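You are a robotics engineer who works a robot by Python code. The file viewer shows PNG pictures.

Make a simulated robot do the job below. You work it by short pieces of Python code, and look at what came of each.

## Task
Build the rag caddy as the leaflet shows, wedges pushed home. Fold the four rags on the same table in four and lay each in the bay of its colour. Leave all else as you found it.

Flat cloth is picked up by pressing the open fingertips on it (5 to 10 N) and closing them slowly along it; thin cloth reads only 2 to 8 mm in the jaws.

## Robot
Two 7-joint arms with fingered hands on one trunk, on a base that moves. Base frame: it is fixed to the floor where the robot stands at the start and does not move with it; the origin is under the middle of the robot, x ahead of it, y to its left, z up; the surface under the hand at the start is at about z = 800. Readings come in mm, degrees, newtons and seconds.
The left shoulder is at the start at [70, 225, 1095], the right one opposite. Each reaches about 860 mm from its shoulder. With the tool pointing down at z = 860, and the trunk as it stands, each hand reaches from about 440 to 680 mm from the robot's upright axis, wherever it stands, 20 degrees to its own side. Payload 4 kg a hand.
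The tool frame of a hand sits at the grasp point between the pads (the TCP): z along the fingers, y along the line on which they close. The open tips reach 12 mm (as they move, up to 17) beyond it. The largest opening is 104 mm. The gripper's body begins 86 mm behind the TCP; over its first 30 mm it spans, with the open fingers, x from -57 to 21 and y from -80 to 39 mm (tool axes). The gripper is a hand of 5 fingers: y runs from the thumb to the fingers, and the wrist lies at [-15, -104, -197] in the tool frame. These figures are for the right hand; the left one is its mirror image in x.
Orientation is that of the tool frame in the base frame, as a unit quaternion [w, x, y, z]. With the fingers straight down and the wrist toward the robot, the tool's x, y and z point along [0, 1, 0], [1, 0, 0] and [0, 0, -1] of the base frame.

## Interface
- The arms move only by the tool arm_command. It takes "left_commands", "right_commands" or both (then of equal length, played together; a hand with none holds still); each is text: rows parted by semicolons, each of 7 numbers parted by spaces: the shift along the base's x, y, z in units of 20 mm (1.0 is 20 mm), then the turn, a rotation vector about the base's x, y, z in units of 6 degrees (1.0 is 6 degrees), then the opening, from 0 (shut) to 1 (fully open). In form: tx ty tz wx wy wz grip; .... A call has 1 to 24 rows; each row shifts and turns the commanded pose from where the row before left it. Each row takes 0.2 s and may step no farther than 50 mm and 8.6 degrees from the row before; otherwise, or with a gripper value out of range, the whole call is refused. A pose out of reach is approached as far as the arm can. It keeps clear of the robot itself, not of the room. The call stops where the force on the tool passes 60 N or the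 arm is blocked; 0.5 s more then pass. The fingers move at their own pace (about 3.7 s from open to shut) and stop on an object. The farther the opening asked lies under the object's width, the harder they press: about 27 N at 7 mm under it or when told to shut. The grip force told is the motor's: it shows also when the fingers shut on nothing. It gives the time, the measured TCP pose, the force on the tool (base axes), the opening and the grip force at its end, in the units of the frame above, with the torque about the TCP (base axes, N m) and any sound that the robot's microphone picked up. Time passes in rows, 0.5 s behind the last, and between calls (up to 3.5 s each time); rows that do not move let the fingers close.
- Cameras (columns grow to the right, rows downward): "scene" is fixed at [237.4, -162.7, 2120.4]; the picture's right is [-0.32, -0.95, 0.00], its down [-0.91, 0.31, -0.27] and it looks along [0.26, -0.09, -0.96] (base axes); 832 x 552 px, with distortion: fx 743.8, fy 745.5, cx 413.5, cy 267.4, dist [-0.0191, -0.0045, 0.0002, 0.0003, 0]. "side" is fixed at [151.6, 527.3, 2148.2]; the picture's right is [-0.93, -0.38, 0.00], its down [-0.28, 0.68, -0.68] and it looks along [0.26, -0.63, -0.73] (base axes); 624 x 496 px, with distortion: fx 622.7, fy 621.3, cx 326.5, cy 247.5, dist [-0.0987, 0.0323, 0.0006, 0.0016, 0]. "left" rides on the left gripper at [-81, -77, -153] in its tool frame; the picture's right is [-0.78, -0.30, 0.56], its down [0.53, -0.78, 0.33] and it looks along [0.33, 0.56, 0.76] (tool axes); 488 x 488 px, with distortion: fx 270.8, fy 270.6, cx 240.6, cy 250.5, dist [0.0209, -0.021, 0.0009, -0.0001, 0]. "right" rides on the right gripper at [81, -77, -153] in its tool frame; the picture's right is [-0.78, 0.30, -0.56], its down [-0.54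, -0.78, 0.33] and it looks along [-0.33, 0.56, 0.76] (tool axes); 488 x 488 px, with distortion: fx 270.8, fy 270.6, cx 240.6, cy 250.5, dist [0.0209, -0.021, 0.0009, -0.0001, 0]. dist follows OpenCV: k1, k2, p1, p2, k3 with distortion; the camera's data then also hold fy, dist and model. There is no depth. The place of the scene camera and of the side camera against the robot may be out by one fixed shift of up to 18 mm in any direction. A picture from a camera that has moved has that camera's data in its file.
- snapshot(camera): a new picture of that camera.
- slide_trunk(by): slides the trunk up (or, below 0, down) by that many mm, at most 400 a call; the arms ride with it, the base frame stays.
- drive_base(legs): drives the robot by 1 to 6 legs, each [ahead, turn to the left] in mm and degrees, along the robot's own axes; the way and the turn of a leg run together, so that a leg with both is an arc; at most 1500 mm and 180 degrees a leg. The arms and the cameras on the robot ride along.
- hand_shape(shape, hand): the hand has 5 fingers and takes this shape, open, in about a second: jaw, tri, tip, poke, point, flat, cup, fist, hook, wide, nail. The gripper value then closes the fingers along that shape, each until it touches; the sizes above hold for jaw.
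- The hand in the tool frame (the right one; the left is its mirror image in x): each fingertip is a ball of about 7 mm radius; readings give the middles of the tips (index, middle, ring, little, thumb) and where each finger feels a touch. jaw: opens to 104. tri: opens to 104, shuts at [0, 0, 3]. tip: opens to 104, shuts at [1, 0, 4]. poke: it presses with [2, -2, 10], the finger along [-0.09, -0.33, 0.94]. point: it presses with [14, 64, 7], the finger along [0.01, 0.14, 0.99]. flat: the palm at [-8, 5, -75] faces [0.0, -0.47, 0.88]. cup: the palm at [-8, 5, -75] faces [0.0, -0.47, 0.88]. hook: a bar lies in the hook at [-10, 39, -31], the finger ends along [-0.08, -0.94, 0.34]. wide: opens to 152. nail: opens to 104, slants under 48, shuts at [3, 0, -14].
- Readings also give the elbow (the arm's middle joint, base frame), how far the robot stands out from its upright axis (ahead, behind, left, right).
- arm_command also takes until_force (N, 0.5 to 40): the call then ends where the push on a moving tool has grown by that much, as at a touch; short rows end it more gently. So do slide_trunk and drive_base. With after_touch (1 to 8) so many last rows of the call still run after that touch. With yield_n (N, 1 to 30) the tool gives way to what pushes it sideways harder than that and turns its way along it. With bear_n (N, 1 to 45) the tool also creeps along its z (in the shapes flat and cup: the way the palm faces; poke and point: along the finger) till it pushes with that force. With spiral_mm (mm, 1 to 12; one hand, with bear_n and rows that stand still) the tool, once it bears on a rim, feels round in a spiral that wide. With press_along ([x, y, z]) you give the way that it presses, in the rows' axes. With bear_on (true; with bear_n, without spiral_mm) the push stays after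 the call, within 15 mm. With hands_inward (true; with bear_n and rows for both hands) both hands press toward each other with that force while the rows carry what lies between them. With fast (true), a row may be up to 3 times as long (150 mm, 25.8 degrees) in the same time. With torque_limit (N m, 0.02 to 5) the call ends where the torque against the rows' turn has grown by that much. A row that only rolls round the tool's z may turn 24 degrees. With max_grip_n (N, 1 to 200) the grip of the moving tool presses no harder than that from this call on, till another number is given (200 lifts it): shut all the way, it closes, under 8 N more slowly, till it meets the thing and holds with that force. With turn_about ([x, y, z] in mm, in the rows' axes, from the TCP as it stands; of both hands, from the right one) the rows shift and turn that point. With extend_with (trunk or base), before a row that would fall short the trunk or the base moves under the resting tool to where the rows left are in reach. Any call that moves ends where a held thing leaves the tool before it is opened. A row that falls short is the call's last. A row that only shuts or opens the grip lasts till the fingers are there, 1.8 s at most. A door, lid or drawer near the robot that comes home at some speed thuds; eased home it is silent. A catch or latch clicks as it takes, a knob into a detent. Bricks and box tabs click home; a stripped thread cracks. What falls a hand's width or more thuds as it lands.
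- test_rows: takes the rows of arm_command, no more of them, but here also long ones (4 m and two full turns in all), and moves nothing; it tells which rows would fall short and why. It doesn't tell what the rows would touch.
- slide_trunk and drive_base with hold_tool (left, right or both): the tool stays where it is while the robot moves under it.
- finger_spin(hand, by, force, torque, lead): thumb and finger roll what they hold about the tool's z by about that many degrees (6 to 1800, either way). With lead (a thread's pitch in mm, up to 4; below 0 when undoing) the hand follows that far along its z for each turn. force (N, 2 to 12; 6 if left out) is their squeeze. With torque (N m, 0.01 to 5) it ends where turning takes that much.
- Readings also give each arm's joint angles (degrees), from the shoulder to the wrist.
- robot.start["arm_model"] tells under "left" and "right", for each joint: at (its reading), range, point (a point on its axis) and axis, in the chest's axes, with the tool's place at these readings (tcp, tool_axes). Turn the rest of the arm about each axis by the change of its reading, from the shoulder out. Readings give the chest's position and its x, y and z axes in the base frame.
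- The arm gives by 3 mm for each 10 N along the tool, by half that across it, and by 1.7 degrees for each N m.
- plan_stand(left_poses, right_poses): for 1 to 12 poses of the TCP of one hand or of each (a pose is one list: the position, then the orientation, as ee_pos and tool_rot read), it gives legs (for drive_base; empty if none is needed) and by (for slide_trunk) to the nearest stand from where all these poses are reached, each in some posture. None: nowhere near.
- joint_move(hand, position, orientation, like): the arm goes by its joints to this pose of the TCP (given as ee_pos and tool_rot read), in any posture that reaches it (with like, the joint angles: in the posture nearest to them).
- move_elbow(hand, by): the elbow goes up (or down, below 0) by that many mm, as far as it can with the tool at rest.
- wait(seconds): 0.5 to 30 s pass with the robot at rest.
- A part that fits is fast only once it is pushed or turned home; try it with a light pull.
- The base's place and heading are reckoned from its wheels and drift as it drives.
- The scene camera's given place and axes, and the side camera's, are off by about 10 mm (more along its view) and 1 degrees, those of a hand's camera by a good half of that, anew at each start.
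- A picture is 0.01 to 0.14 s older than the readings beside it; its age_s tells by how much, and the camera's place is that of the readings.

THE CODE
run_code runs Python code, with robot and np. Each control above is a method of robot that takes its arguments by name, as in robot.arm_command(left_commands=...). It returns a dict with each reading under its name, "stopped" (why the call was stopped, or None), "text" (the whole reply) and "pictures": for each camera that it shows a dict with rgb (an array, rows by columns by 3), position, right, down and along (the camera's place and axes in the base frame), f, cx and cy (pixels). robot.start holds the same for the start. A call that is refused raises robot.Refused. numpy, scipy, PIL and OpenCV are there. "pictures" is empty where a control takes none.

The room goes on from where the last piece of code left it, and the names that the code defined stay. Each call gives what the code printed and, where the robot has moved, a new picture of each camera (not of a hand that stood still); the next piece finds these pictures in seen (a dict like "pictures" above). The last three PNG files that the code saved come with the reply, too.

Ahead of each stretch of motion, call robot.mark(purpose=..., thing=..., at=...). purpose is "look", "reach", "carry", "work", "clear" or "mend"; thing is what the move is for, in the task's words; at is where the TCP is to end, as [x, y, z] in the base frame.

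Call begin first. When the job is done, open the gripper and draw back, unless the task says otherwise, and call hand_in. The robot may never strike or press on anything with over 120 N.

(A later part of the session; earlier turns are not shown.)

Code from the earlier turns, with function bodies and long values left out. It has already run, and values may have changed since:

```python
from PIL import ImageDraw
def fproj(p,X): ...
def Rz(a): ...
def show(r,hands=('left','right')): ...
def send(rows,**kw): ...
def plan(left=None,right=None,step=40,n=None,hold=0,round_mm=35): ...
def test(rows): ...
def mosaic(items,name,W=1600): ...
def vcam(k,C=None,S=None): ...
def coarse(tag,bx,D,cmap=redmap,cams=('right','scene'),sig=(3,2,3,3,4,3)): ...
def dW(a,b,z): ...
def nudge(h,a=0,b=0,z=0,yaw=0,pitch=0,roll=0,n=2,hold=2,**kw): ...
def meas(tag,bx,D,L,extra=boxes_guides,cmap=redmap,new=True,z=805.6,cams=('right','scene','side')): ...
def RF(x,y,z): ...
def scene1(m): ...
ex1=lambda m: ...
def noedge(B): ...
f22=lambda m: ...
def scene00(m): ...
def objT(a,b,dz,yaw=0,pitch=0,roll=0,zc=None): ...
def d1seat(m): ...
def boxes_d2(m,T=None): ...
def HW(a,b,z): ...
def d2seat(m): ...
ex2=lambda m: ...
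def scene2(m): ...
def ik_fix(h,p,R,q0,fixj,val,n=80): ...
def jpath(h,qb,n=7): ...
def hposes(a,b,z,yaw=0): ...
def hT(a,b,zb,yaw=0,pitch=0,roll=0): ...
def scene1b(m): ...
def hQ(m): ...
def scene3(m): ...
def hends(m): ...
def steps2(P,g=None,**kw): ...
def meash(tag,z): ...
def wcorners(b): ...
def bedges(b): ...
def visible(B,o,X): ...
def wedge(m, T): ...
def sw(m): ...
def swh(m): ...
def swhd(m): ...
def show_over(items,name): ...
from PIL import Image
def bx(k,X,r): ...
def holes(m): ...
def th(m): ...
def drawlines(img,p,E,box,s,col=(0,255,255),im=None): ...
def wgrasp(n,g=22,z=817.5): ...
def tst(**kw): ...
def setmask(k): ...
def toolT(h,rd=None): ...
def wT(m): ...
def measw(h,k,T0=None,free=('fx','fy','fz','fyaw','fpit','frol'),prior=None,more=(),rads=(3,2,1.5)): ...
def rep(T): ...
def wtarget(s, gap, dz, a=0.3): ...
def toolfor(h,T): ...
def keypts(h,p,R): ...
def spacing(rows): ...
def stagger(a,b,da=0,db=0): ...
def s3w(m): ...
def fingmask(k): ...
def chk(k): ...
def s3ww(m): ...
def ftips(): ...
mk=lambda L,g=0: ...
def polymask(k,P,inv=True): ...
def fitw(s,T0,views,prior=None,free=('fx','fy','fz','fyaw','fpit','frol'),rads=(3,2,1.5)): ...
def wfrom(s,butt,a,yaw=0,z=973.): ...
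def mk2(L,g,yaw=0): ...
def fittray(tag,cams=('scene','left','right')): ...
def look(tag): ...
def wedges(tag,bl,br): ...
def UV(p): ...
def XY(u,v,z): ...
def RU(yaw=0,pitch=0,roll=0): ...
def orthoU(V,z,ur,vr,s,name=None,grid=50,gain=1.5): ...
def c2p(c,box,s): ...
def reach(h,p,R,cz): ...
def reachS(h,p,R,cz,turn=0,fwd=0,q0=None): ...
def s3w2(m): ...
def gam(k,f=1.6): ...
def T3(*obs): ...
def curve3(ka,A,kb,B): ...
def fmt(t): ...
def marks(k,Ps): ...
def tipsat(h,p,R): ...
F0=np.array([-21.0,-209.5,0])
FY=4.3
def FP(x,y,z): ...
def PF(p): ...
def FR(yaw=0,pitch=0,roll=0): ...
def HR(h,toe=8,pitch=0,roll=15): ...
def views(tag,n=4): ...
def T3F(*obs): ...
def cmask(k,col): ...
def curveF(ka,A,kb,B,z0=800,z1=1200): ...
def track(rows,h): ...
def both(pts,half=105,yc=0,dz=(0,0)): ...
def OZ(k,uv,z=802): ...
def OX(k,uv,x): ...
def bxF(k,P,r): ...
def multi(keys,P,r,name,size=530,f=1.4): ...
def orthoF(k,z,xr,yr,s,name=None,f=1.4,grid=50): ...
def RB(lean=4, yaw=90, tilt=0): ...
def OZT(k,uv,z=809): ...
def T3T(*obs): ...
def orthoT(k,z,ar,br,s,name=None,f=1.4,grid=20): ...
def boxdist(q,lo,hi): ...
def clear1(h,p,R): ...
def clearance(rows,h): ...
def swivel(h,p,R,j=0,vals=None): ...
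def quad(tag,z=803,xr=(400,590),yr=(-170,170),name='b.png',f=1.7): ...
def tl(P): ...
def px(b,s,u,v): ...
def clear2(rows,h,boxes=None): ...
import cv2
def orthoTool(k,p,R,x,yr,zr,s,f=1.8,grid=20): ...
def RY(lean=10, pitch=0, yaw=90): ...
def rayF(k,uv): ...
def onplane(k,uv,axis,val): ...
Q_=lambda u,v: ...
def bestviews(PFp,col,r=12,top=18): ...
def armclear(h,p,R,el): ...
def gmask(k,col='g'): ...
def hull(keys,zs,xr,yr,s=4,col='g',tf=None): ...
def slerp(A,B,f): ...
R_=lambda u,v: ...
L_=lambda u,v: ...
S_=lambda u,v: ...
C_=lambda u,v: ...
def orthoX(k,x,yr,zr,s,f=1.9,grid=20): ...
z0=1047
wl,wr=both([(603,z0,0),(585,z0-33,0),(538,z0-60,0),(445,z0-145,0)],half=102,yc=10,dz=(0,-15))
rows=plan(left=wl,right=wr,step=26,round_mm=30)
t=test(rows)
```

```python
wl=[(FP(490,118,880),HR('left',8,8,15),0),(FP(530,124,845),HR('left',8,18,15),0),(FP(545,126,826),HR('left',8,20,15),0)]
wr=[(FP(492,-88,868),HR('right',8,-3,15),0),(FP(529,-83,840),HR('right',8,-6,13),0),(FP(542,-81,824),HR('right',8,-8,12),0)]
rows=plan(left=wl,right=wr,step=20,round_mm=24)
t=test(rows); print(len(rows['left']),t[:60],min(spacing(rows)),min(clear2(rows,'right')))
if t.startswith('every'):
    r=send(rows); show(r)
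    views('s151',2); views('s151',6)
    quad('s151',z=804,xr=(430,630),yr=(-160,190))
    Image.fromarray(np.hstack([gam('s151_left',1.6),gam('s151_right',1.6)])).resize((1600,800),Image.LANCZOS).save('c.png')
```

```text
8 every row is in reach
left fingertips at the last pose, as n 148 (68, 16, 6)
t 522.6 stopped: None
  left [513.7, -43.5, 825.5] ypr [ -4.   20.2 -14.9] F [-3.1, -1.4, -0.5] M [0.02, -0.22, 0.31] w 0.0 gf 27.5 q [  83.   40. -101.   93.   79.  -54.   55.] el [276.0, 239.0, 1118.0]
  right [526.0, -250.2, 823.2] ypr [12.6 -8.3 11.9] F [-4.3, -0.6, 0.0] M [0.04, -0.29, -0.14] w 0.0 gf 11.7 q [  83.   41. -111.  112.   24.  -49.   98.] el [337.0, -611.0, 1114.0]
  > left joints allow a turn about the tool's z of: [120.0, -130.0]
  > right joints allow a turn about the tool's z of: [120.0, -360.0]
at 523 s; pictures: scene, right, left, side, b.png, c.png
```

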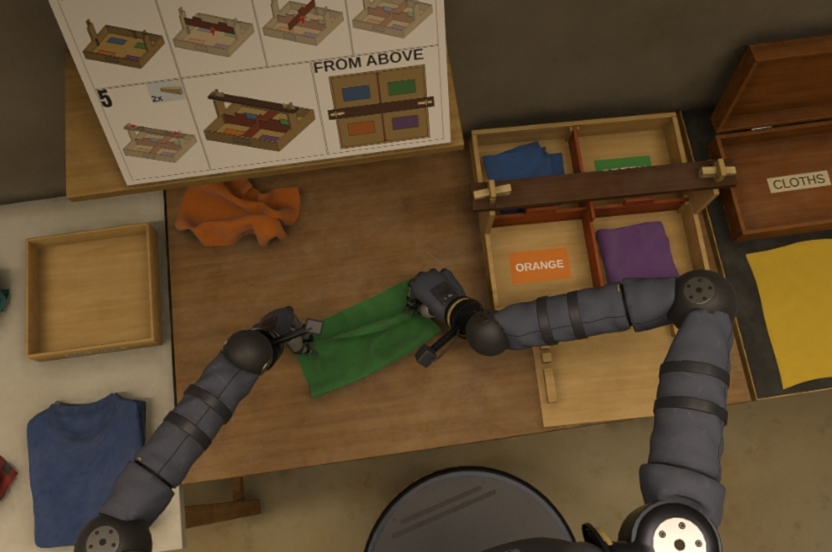

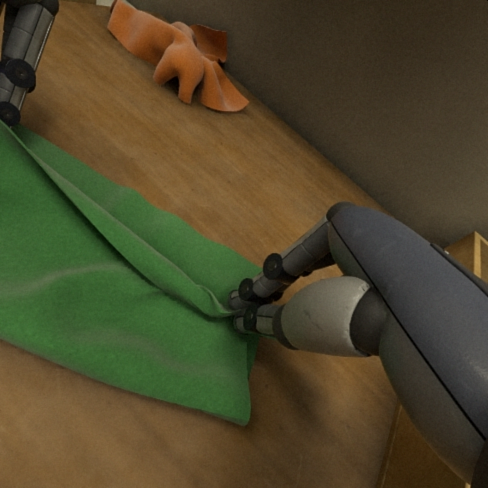

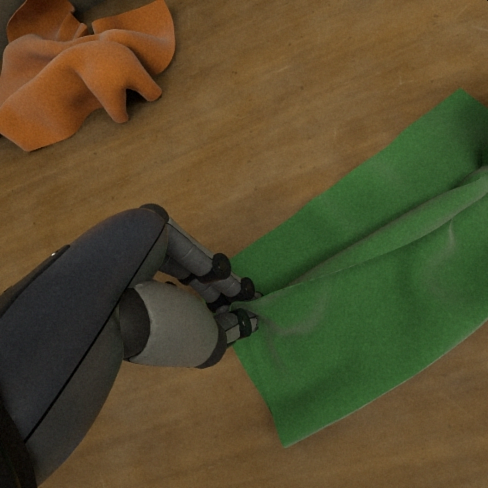

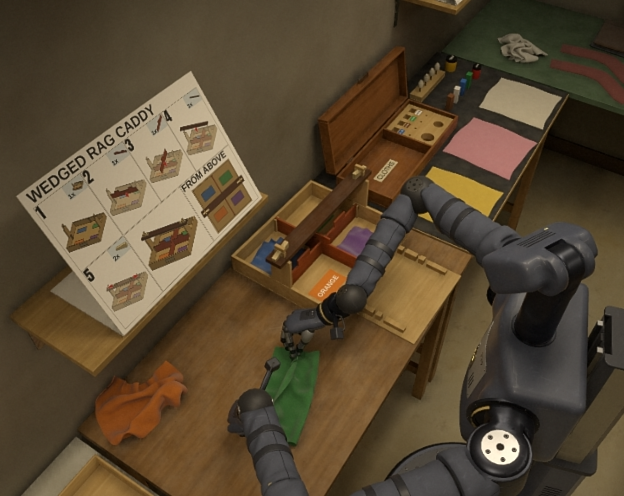

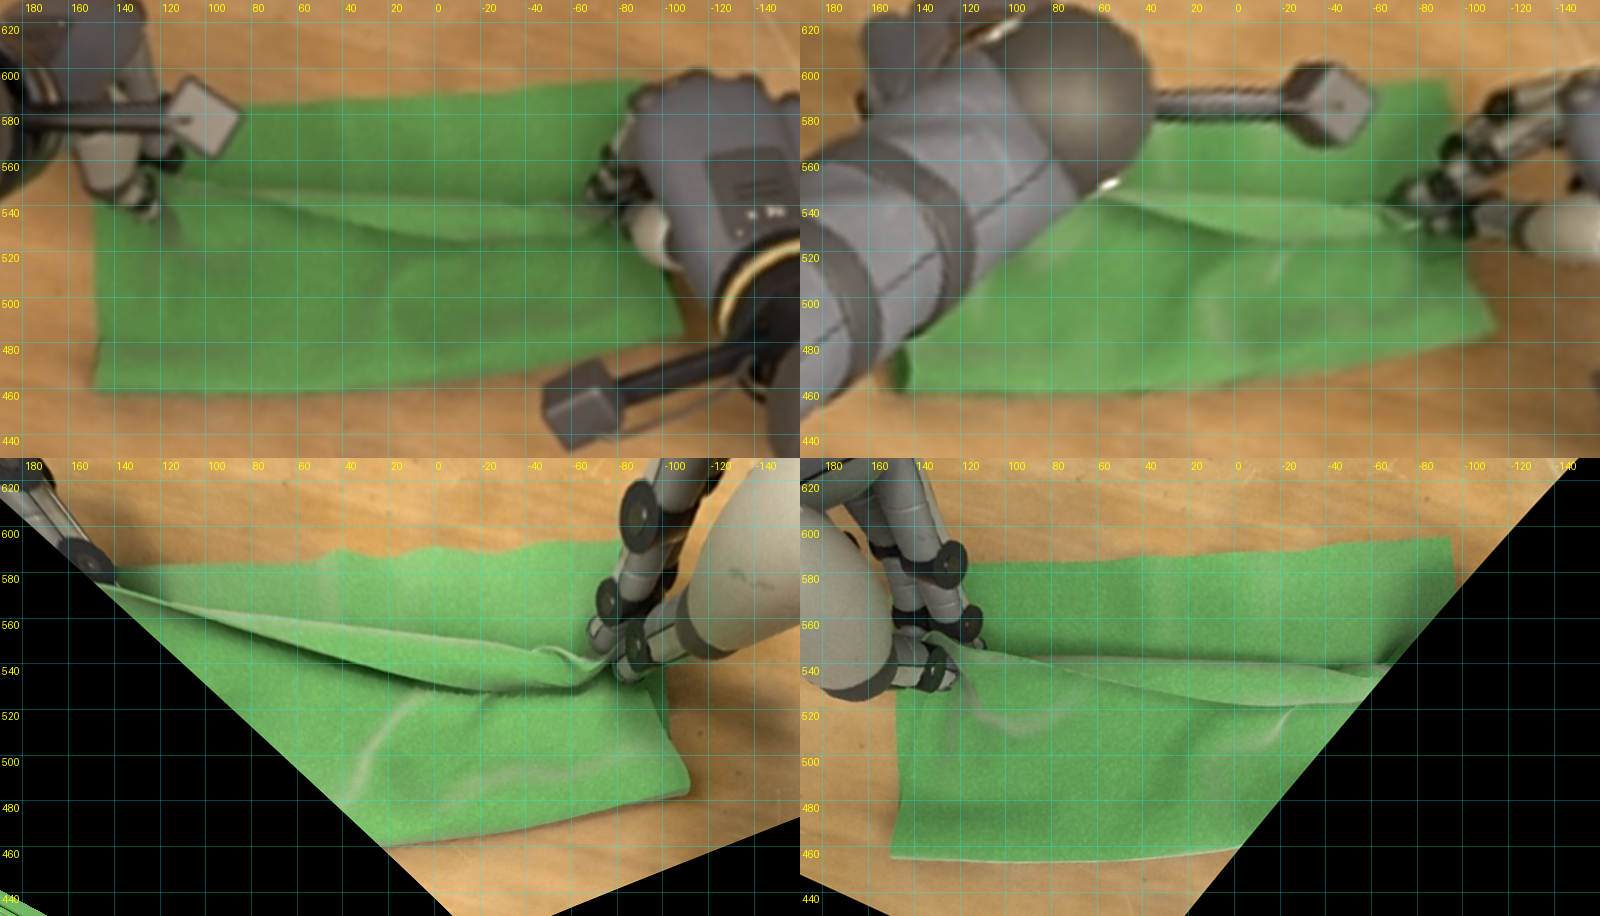

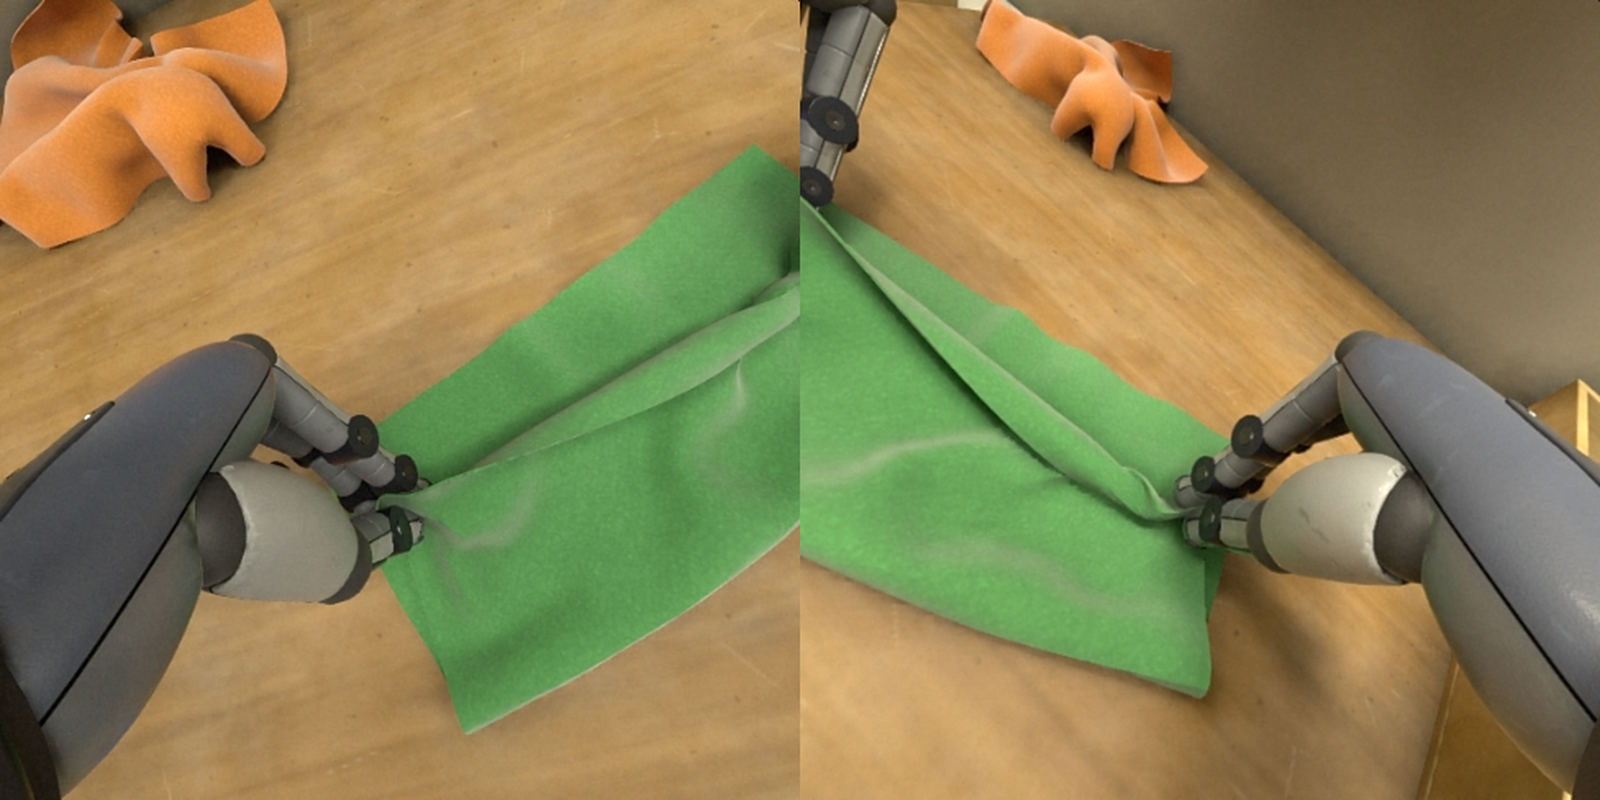

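```python
wl=[(FP(558,128,821),HR('left',8,22,15),0)]
wr=[(FP(533,-83,821),HR('right',8,-8,12),0)]
rows=plan(left=wl,right=wr,n=3); r=send(rows)
rows=plan(right=[(FP(540,-83,823),HR('right',8,-10,11),0.27)],n=6); r=send(rows); show(r)
views('s152',2); views('s152',8)
quad('s152',z=804,xr=(430,630),yr=(-160,190))
mosaic([(gam('s152_right',1.8),(140,240,320,420),4.4),(gam('s152_side',1.9),(265,330,325,390),13)],'a.png')
```

```text
t 524.9 stopped: None
  left [525.2, -39.3, 821.5] ypr [ -3.5  21.7 -14.9] F [-1.0, -1.4, 0.0] M [0.21, -0.07, 0.01] w 0.0 gf 27.2 q [  83.   39. -100.   89.   82.  -55.   52.] el [281.0, 232.0, 1114.0]
  right [522.9, -252.4, 822.6] ypr [12.3 -9.7 10.7] F [-2.1, -2.6, -0.4] M [0.22, -0.17, 0.19] w 27.4 gf 0.0 q [  82.   41. -111.  113.   22.  -52.   98.] el [336.0, -611.0, 1110.0]
  > right joints allow a turn about the tool's z of: [120.0, -360.0]
at 525 s; pictures: scene, right, left, side, b.png, a.png
```

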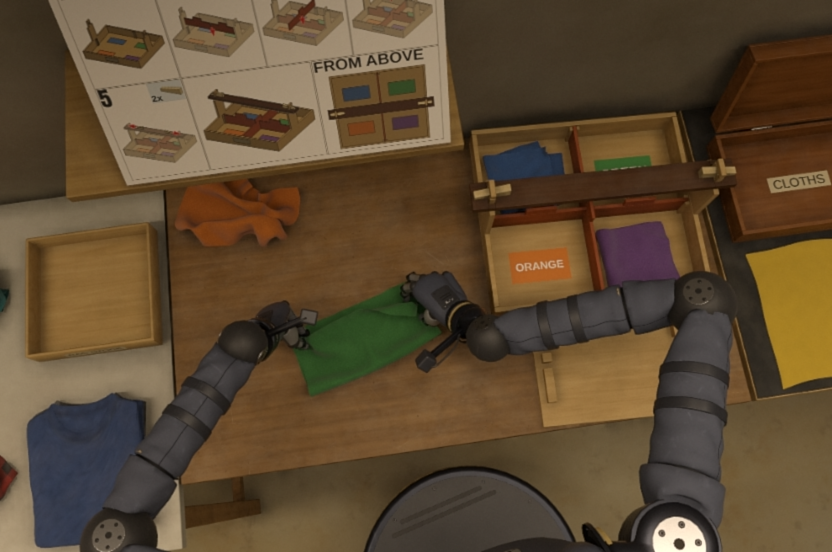

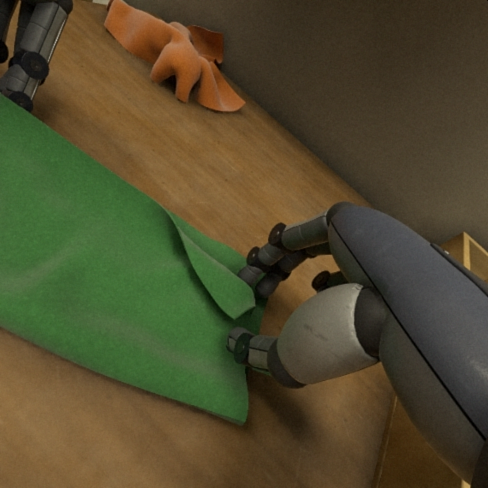

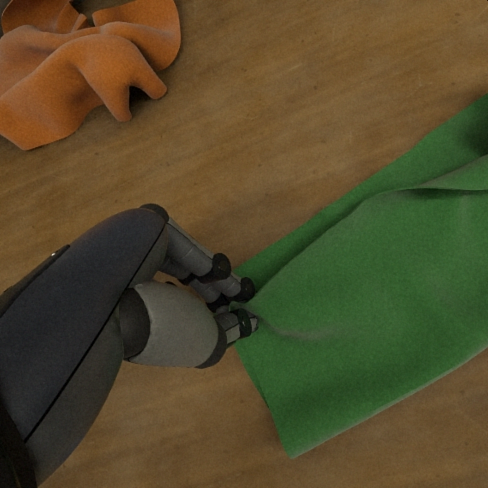

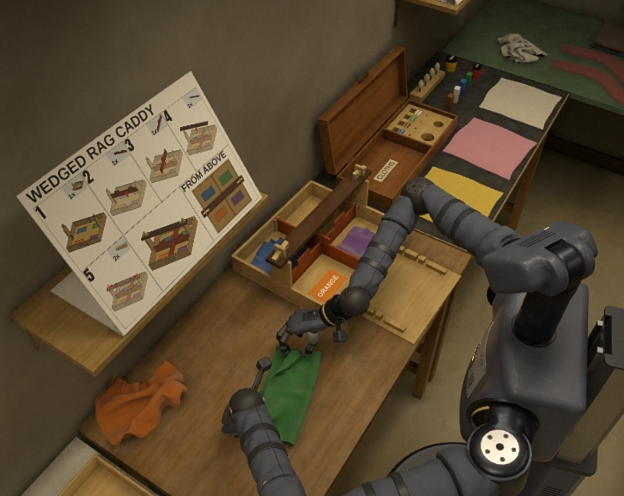

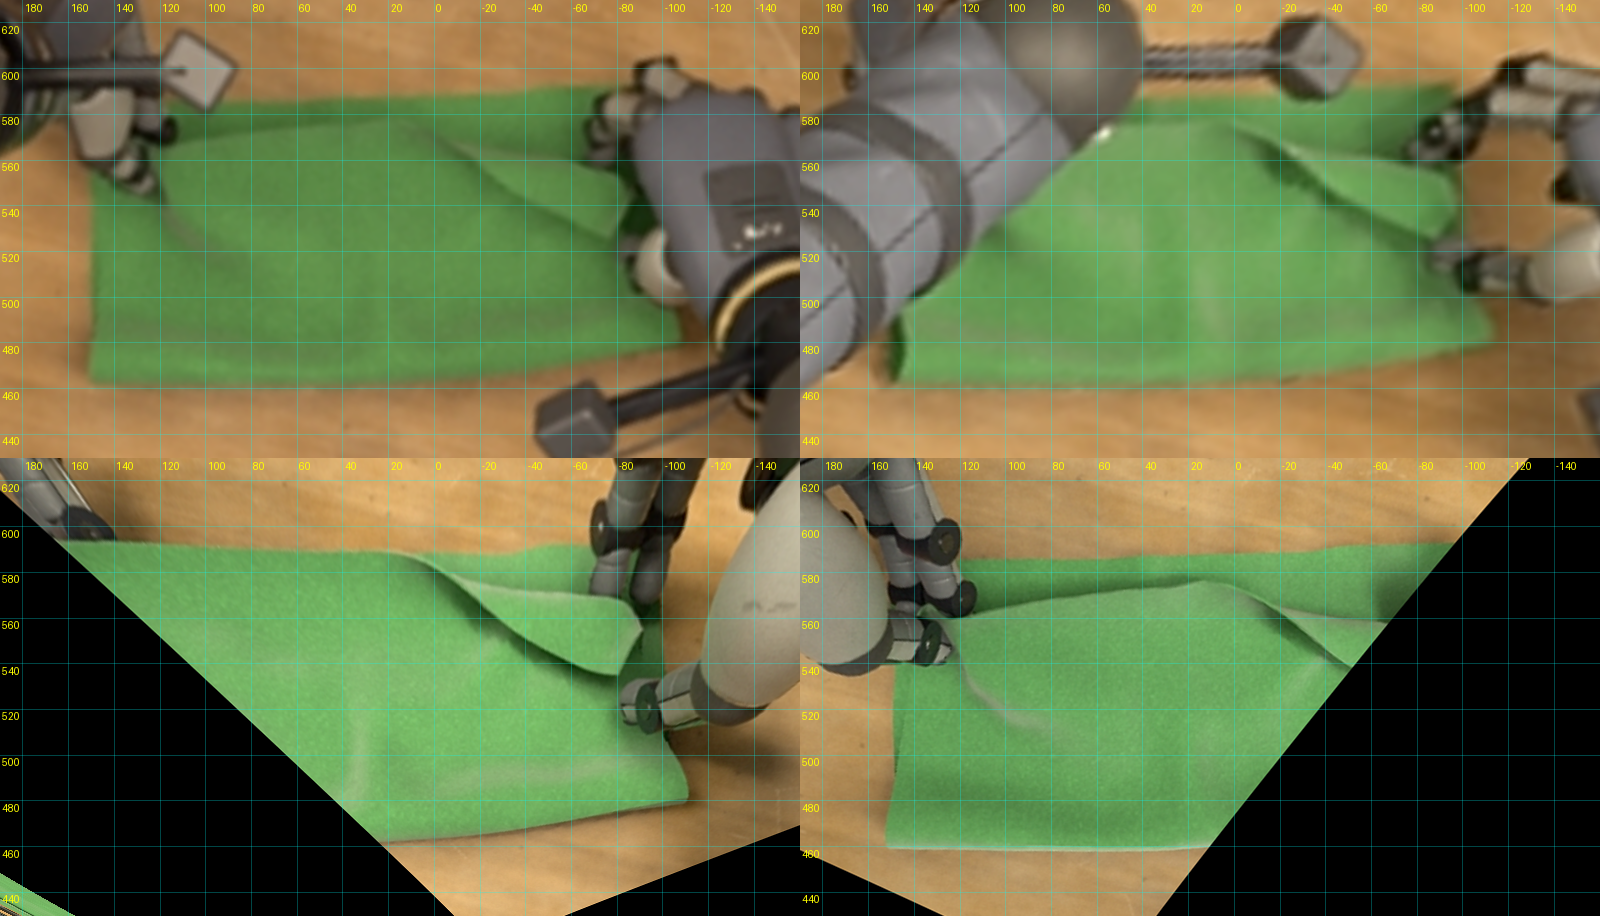

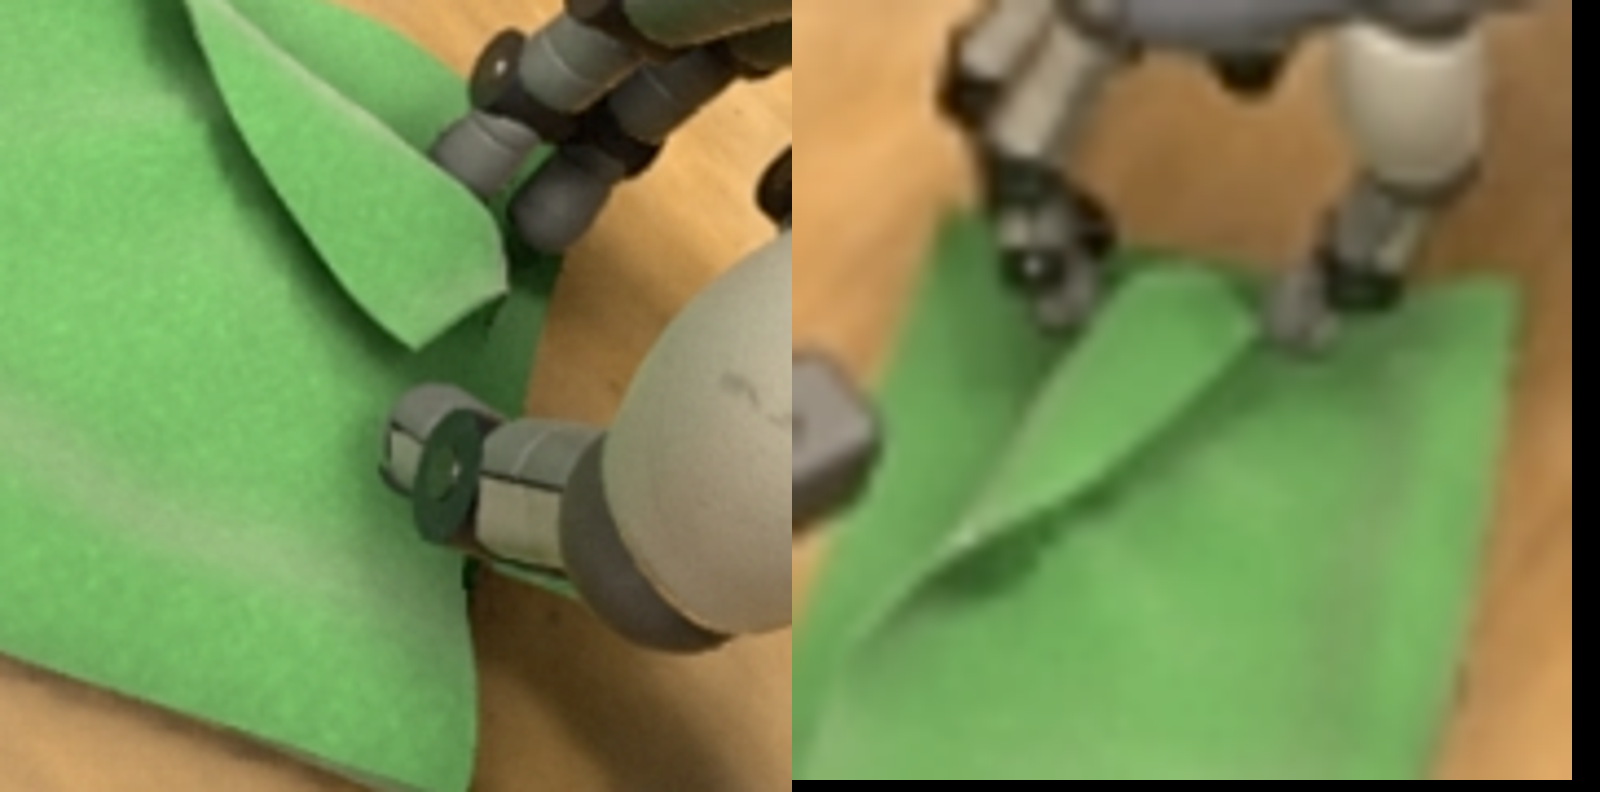

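```python
R=HR('right',8,-10,11)
wr=[(FP(560,-76,823),R,0.27),(FP(596,-76,826),R,0.27),(FP(618,-78,848),R,0.27)]
rows=plan(right=wr,step=14,round_mm=10)
robot.mark(purpose="work",thing="green rag",at=[float(x) for x in np.round(wr[-1][0])])
r=send(rows)
wl=[(FP(563,128,823),HR('left',8,22,15),0.26),(FP(570,129,832),HR('left',8,22,15),0.26)]
rows=plan(left=wl,n=6,round_mm=4)
robot.mark(purpose="clear",thing="green rag",at=[float(x) for x in np.round(wl[-1][0])])
r=send(rows); show(r)
views('s153',2); views('s153',8)
quad('s153',z=804,xr=(430,630),yr=(-160,190))
Image.fromarray(np.hstack([gam('s153_left',1.6),gam('s153_right',1.6)])).resize((1600,800),Image.LANCZOS).save('c.png')
```

```text
t 528.5 stopped: None
  left [538.1, -38.3, 832.6] ypr [ -3.5  21.7 -15. ] F [-3.5, -1.5, -0.4] M [0.04, -0.37, 0.08] w 27.4 gf 0.0 q [ 84.  38. -99.  86.  84. -57.  49.] el [286.0, 227.0, 1117.0]
  right [601.6, -240.0, 848.4] ypr [ 12.2 -10.3  10.9] F [-2.8, -1.8, -1.5] M [0.2, -0.26, -0.14] w 27.4 gf 0.0 q [  88.   35. -110.   98.   34.  -43.   90.] el [356.0, -582.0, 1131.0]
  > left joints allow a turn about the tool's z of: [100.0, -110.0]
at 529 s; pictures: scene, right, left, side, b.png, c.png
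```

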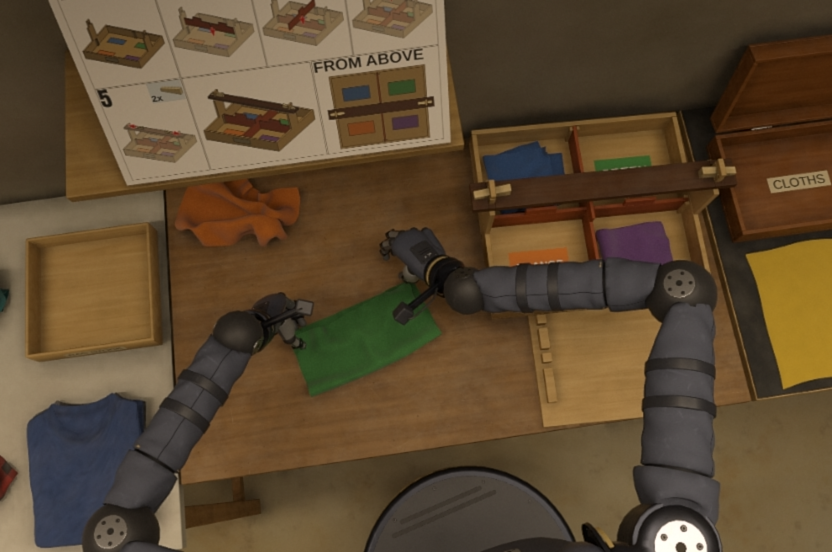

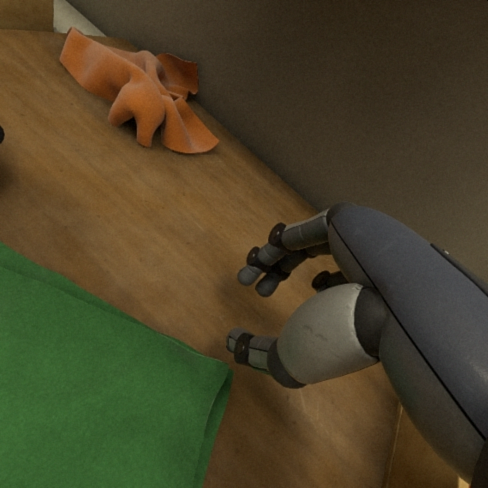

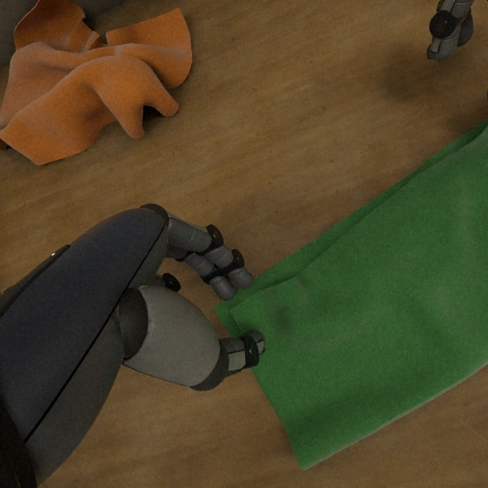

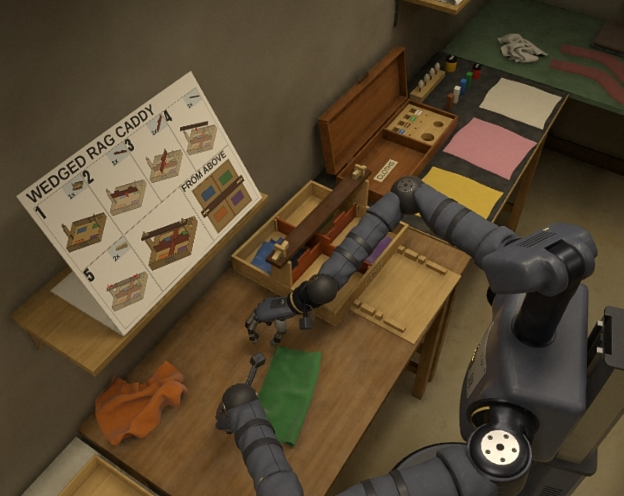

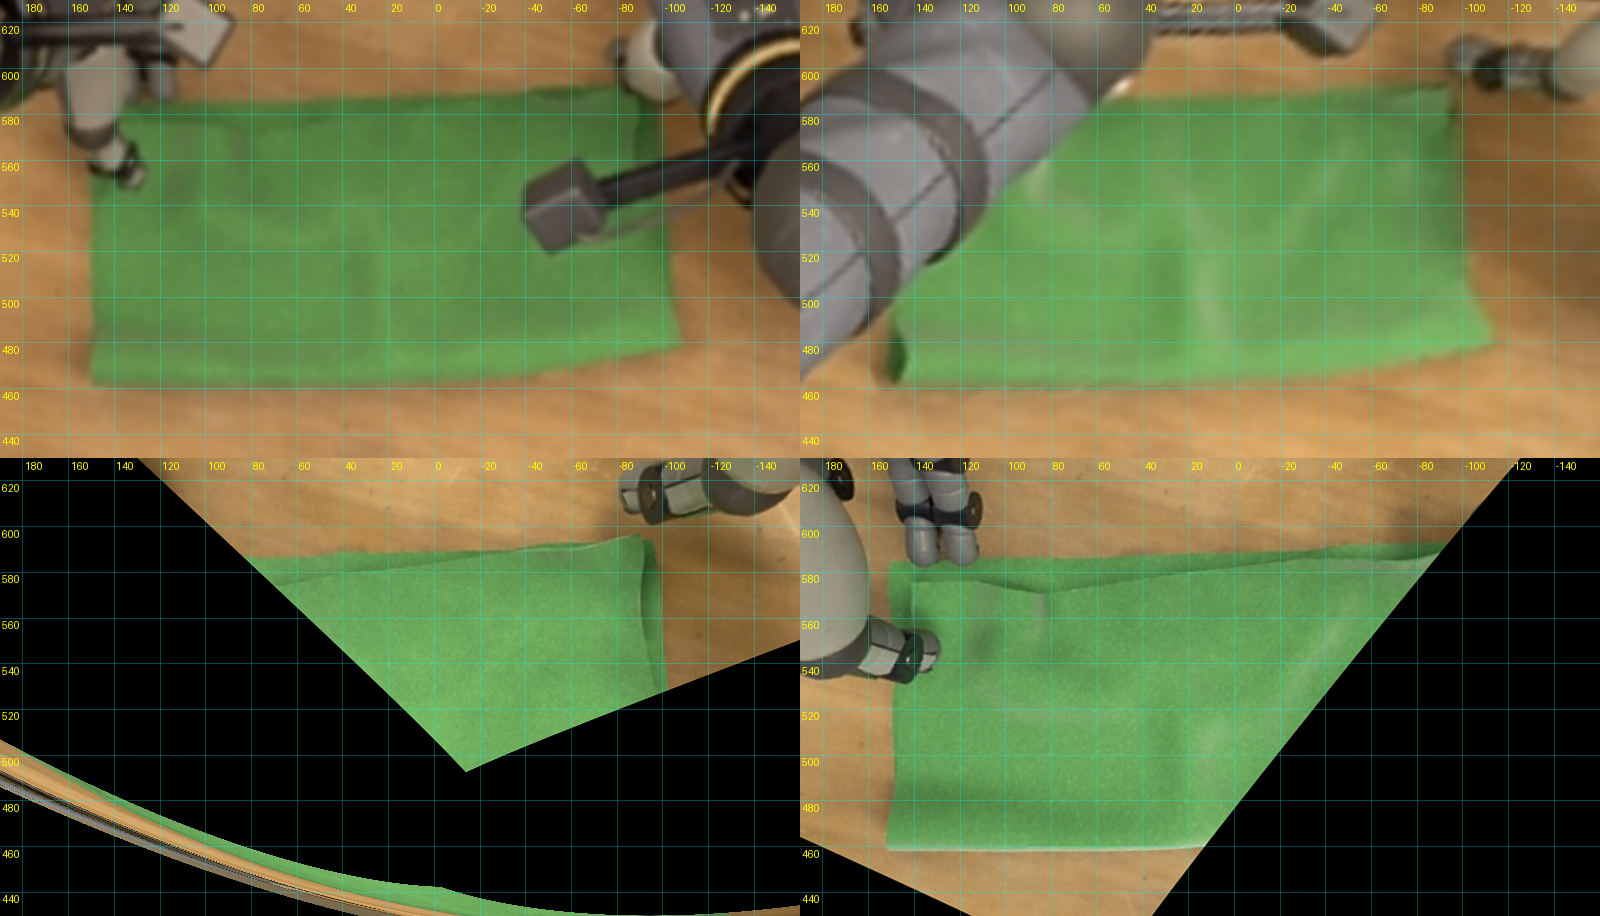

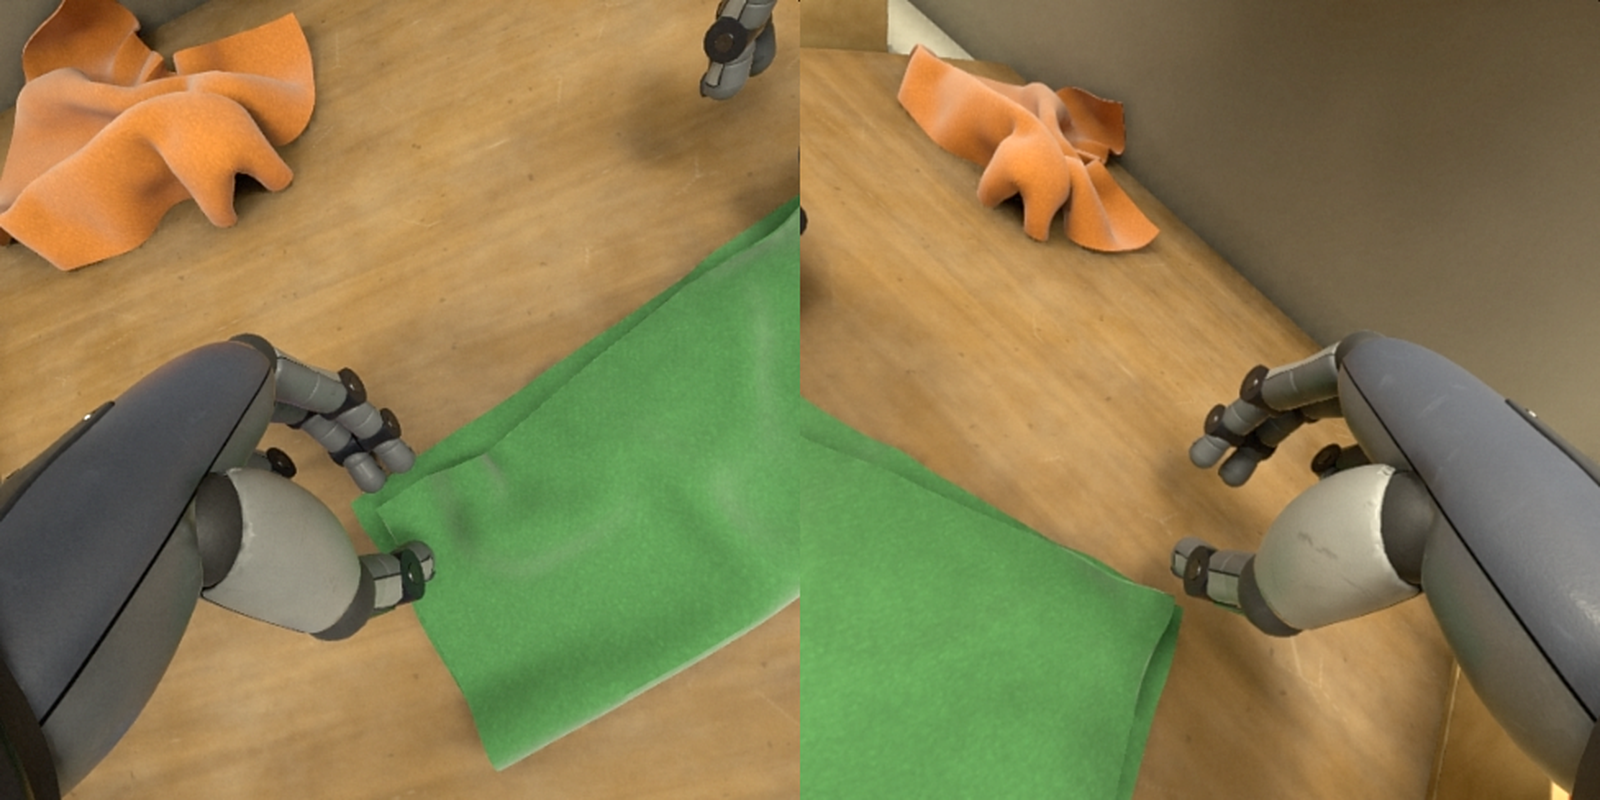

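```python
Rs=FR(92.5,0,0)
wr=[(FP(600,-55,872),FR(35,-6,6),0.44),(FP(535,15,858),FR(85,0,0),0.44),(FP(527,24,838),Rs,0.44),(FP(527,24,817),Rs,0.44)]
wl=[(FP(582,150,875),HR('left',8,12,14),0.26),(FP(610,235,915),HR('left',8,-8,10),0.26)]
rows=plan(left=wl,right=wr,step=44,round_mm=20)
t=test(rows); print(len(rows['right']),t[:50],spacing(rows))
robot.mark(purpose="reach",thing="green rag",at=[float(x) for x in np.round(wr[-1][0])])
if t.startswith('every') and min(spacing(rows))>110:
    r=send(rows); show(r)
    views('s154',4)
    quad('s154',z=804,xr=(430,630),yr=(-160,190))
```

```text
13 every row is in reach
left fingertips at the last  [149, 159, 169, 178, 190, 203, 205, 208, 212, 215, 213, 214, 220]
t 531.6 stopped: None
  left [569.7, 70.8, 914.7] ypr [ -3.7  -7.7 -10.1] F [-2.4, -0.9, -0.8] M [-0.18, -0.32, 0.18] w 27.4 gf 0.0 q [ 88.  59. -98. 103.  60. -41.  52.] el [194.0, 307.0, 1140.0]
  right [502.0, -146.2, 816.4] ypr [97.   0.1  0.1] F [-0.7, -3.3, -0.2] M [0.47, -0.08, 0.04] w 43.6 gf 0.1 q [  83.   21. -104.   79.  115.  -44.  -48.] el [383.0, -505.0, 1108.0]
  > left joints allow a turn about the tool's z of: [20.0, -150.0]
  > right joints allow a turn about the tool's z of: [20.0, -90.0]
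at 532 s; pictures: scene, right, left, side, b.png
```

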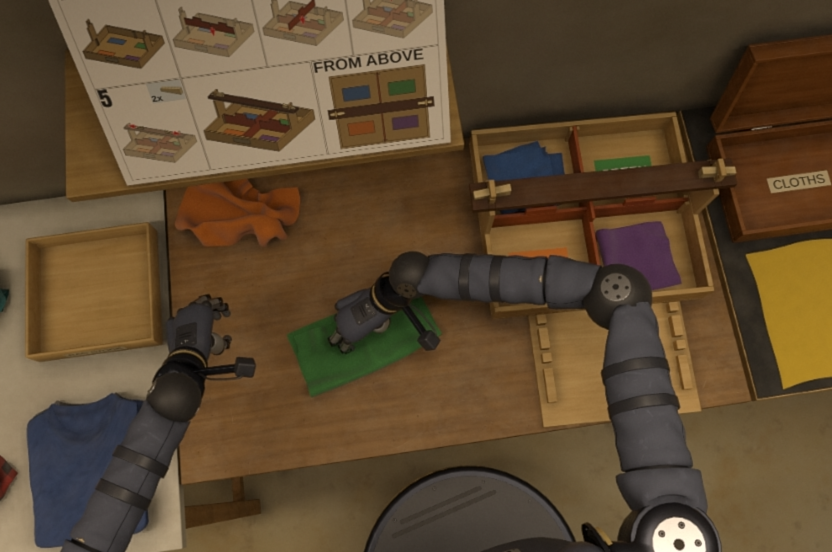

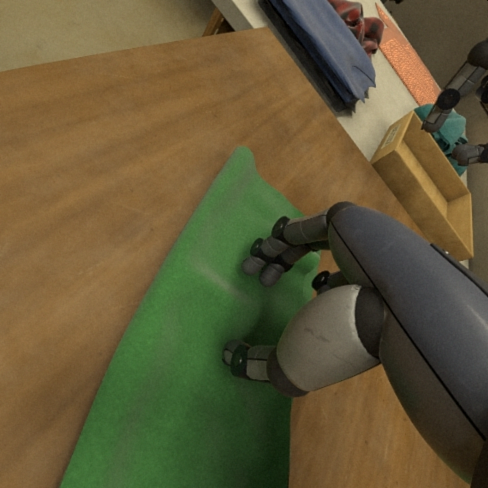

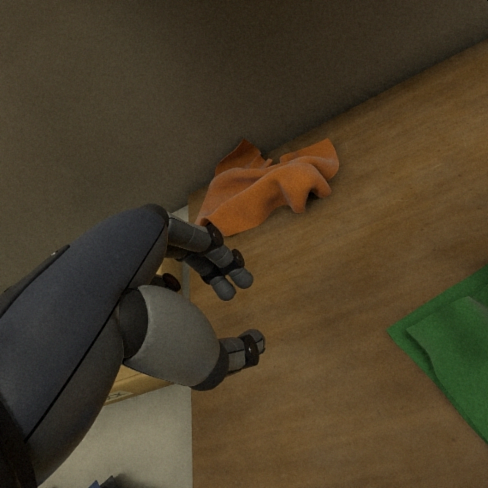

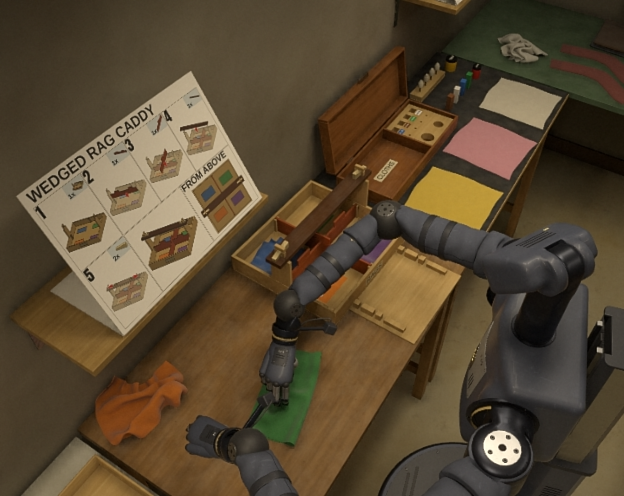

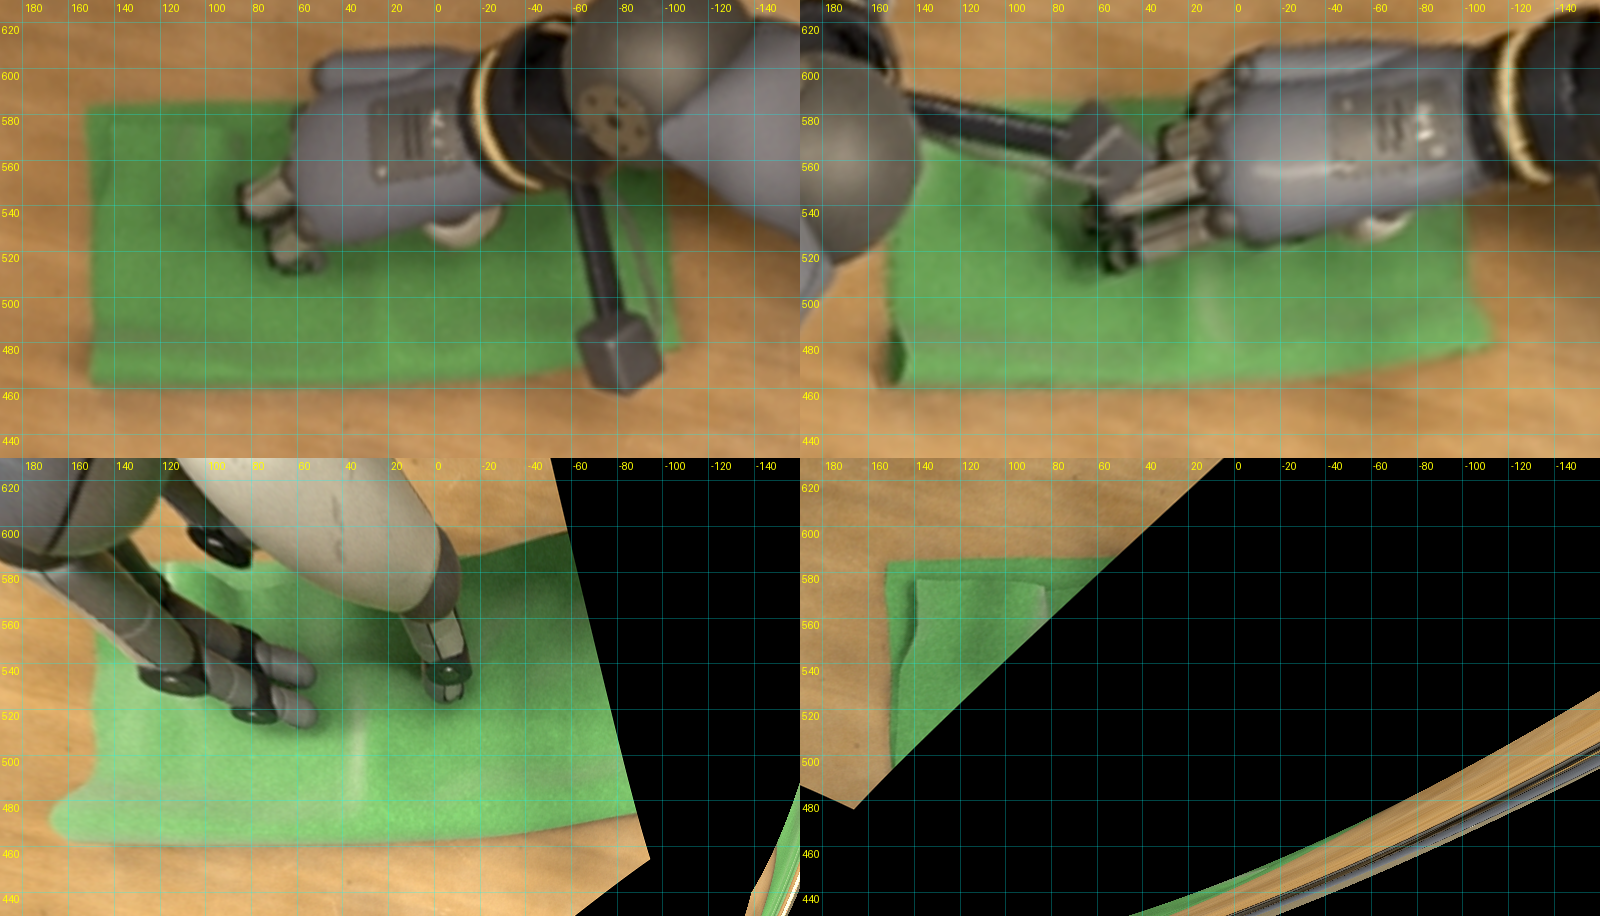

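```python
robot.mark(purpose="work",thing="green rag",at=[float(x) for x in np.round(FP(527,24,950))])
r=send({'right':[[0]*6+[0.44]]*5+[[0]*6+[0]]*3},bear_n=9); show(r,['right']); print(r['right_fingertips'])
views('s155',4)
quad('s155',z=804,xr=(430,630),yr=(-160,190))
```

```text
t 535.7 stopped: None
  right [502.1, -146.1, 813.6] ypr [96.9  0.1 -0.1] F [-1.8, -3.9, 8.5] M [0.37, -0.14, -0.09] w 0.0 gf 26.7 q [  83.   21. -104.   79.  114.  -44.  -48.] el [382.0, -504.0, 1105.0]
  > left_mean force: [-1.45, -0.53, -0.7]
  > right_mean force: [-1.89, -3.53, 8.25]
  > right joints allow a turn about the tool's z of: [20.0, -90.0]
[[8.4, 1.1, 3.9], [-8.8, 2.1, 3.7], [-24.0, -6.1, -64.8], [-35.6, -6.8, -68.8], [-1.5, -12.6, 3.5]]
at 536 s; pictures: scene, right, side, b.png
```

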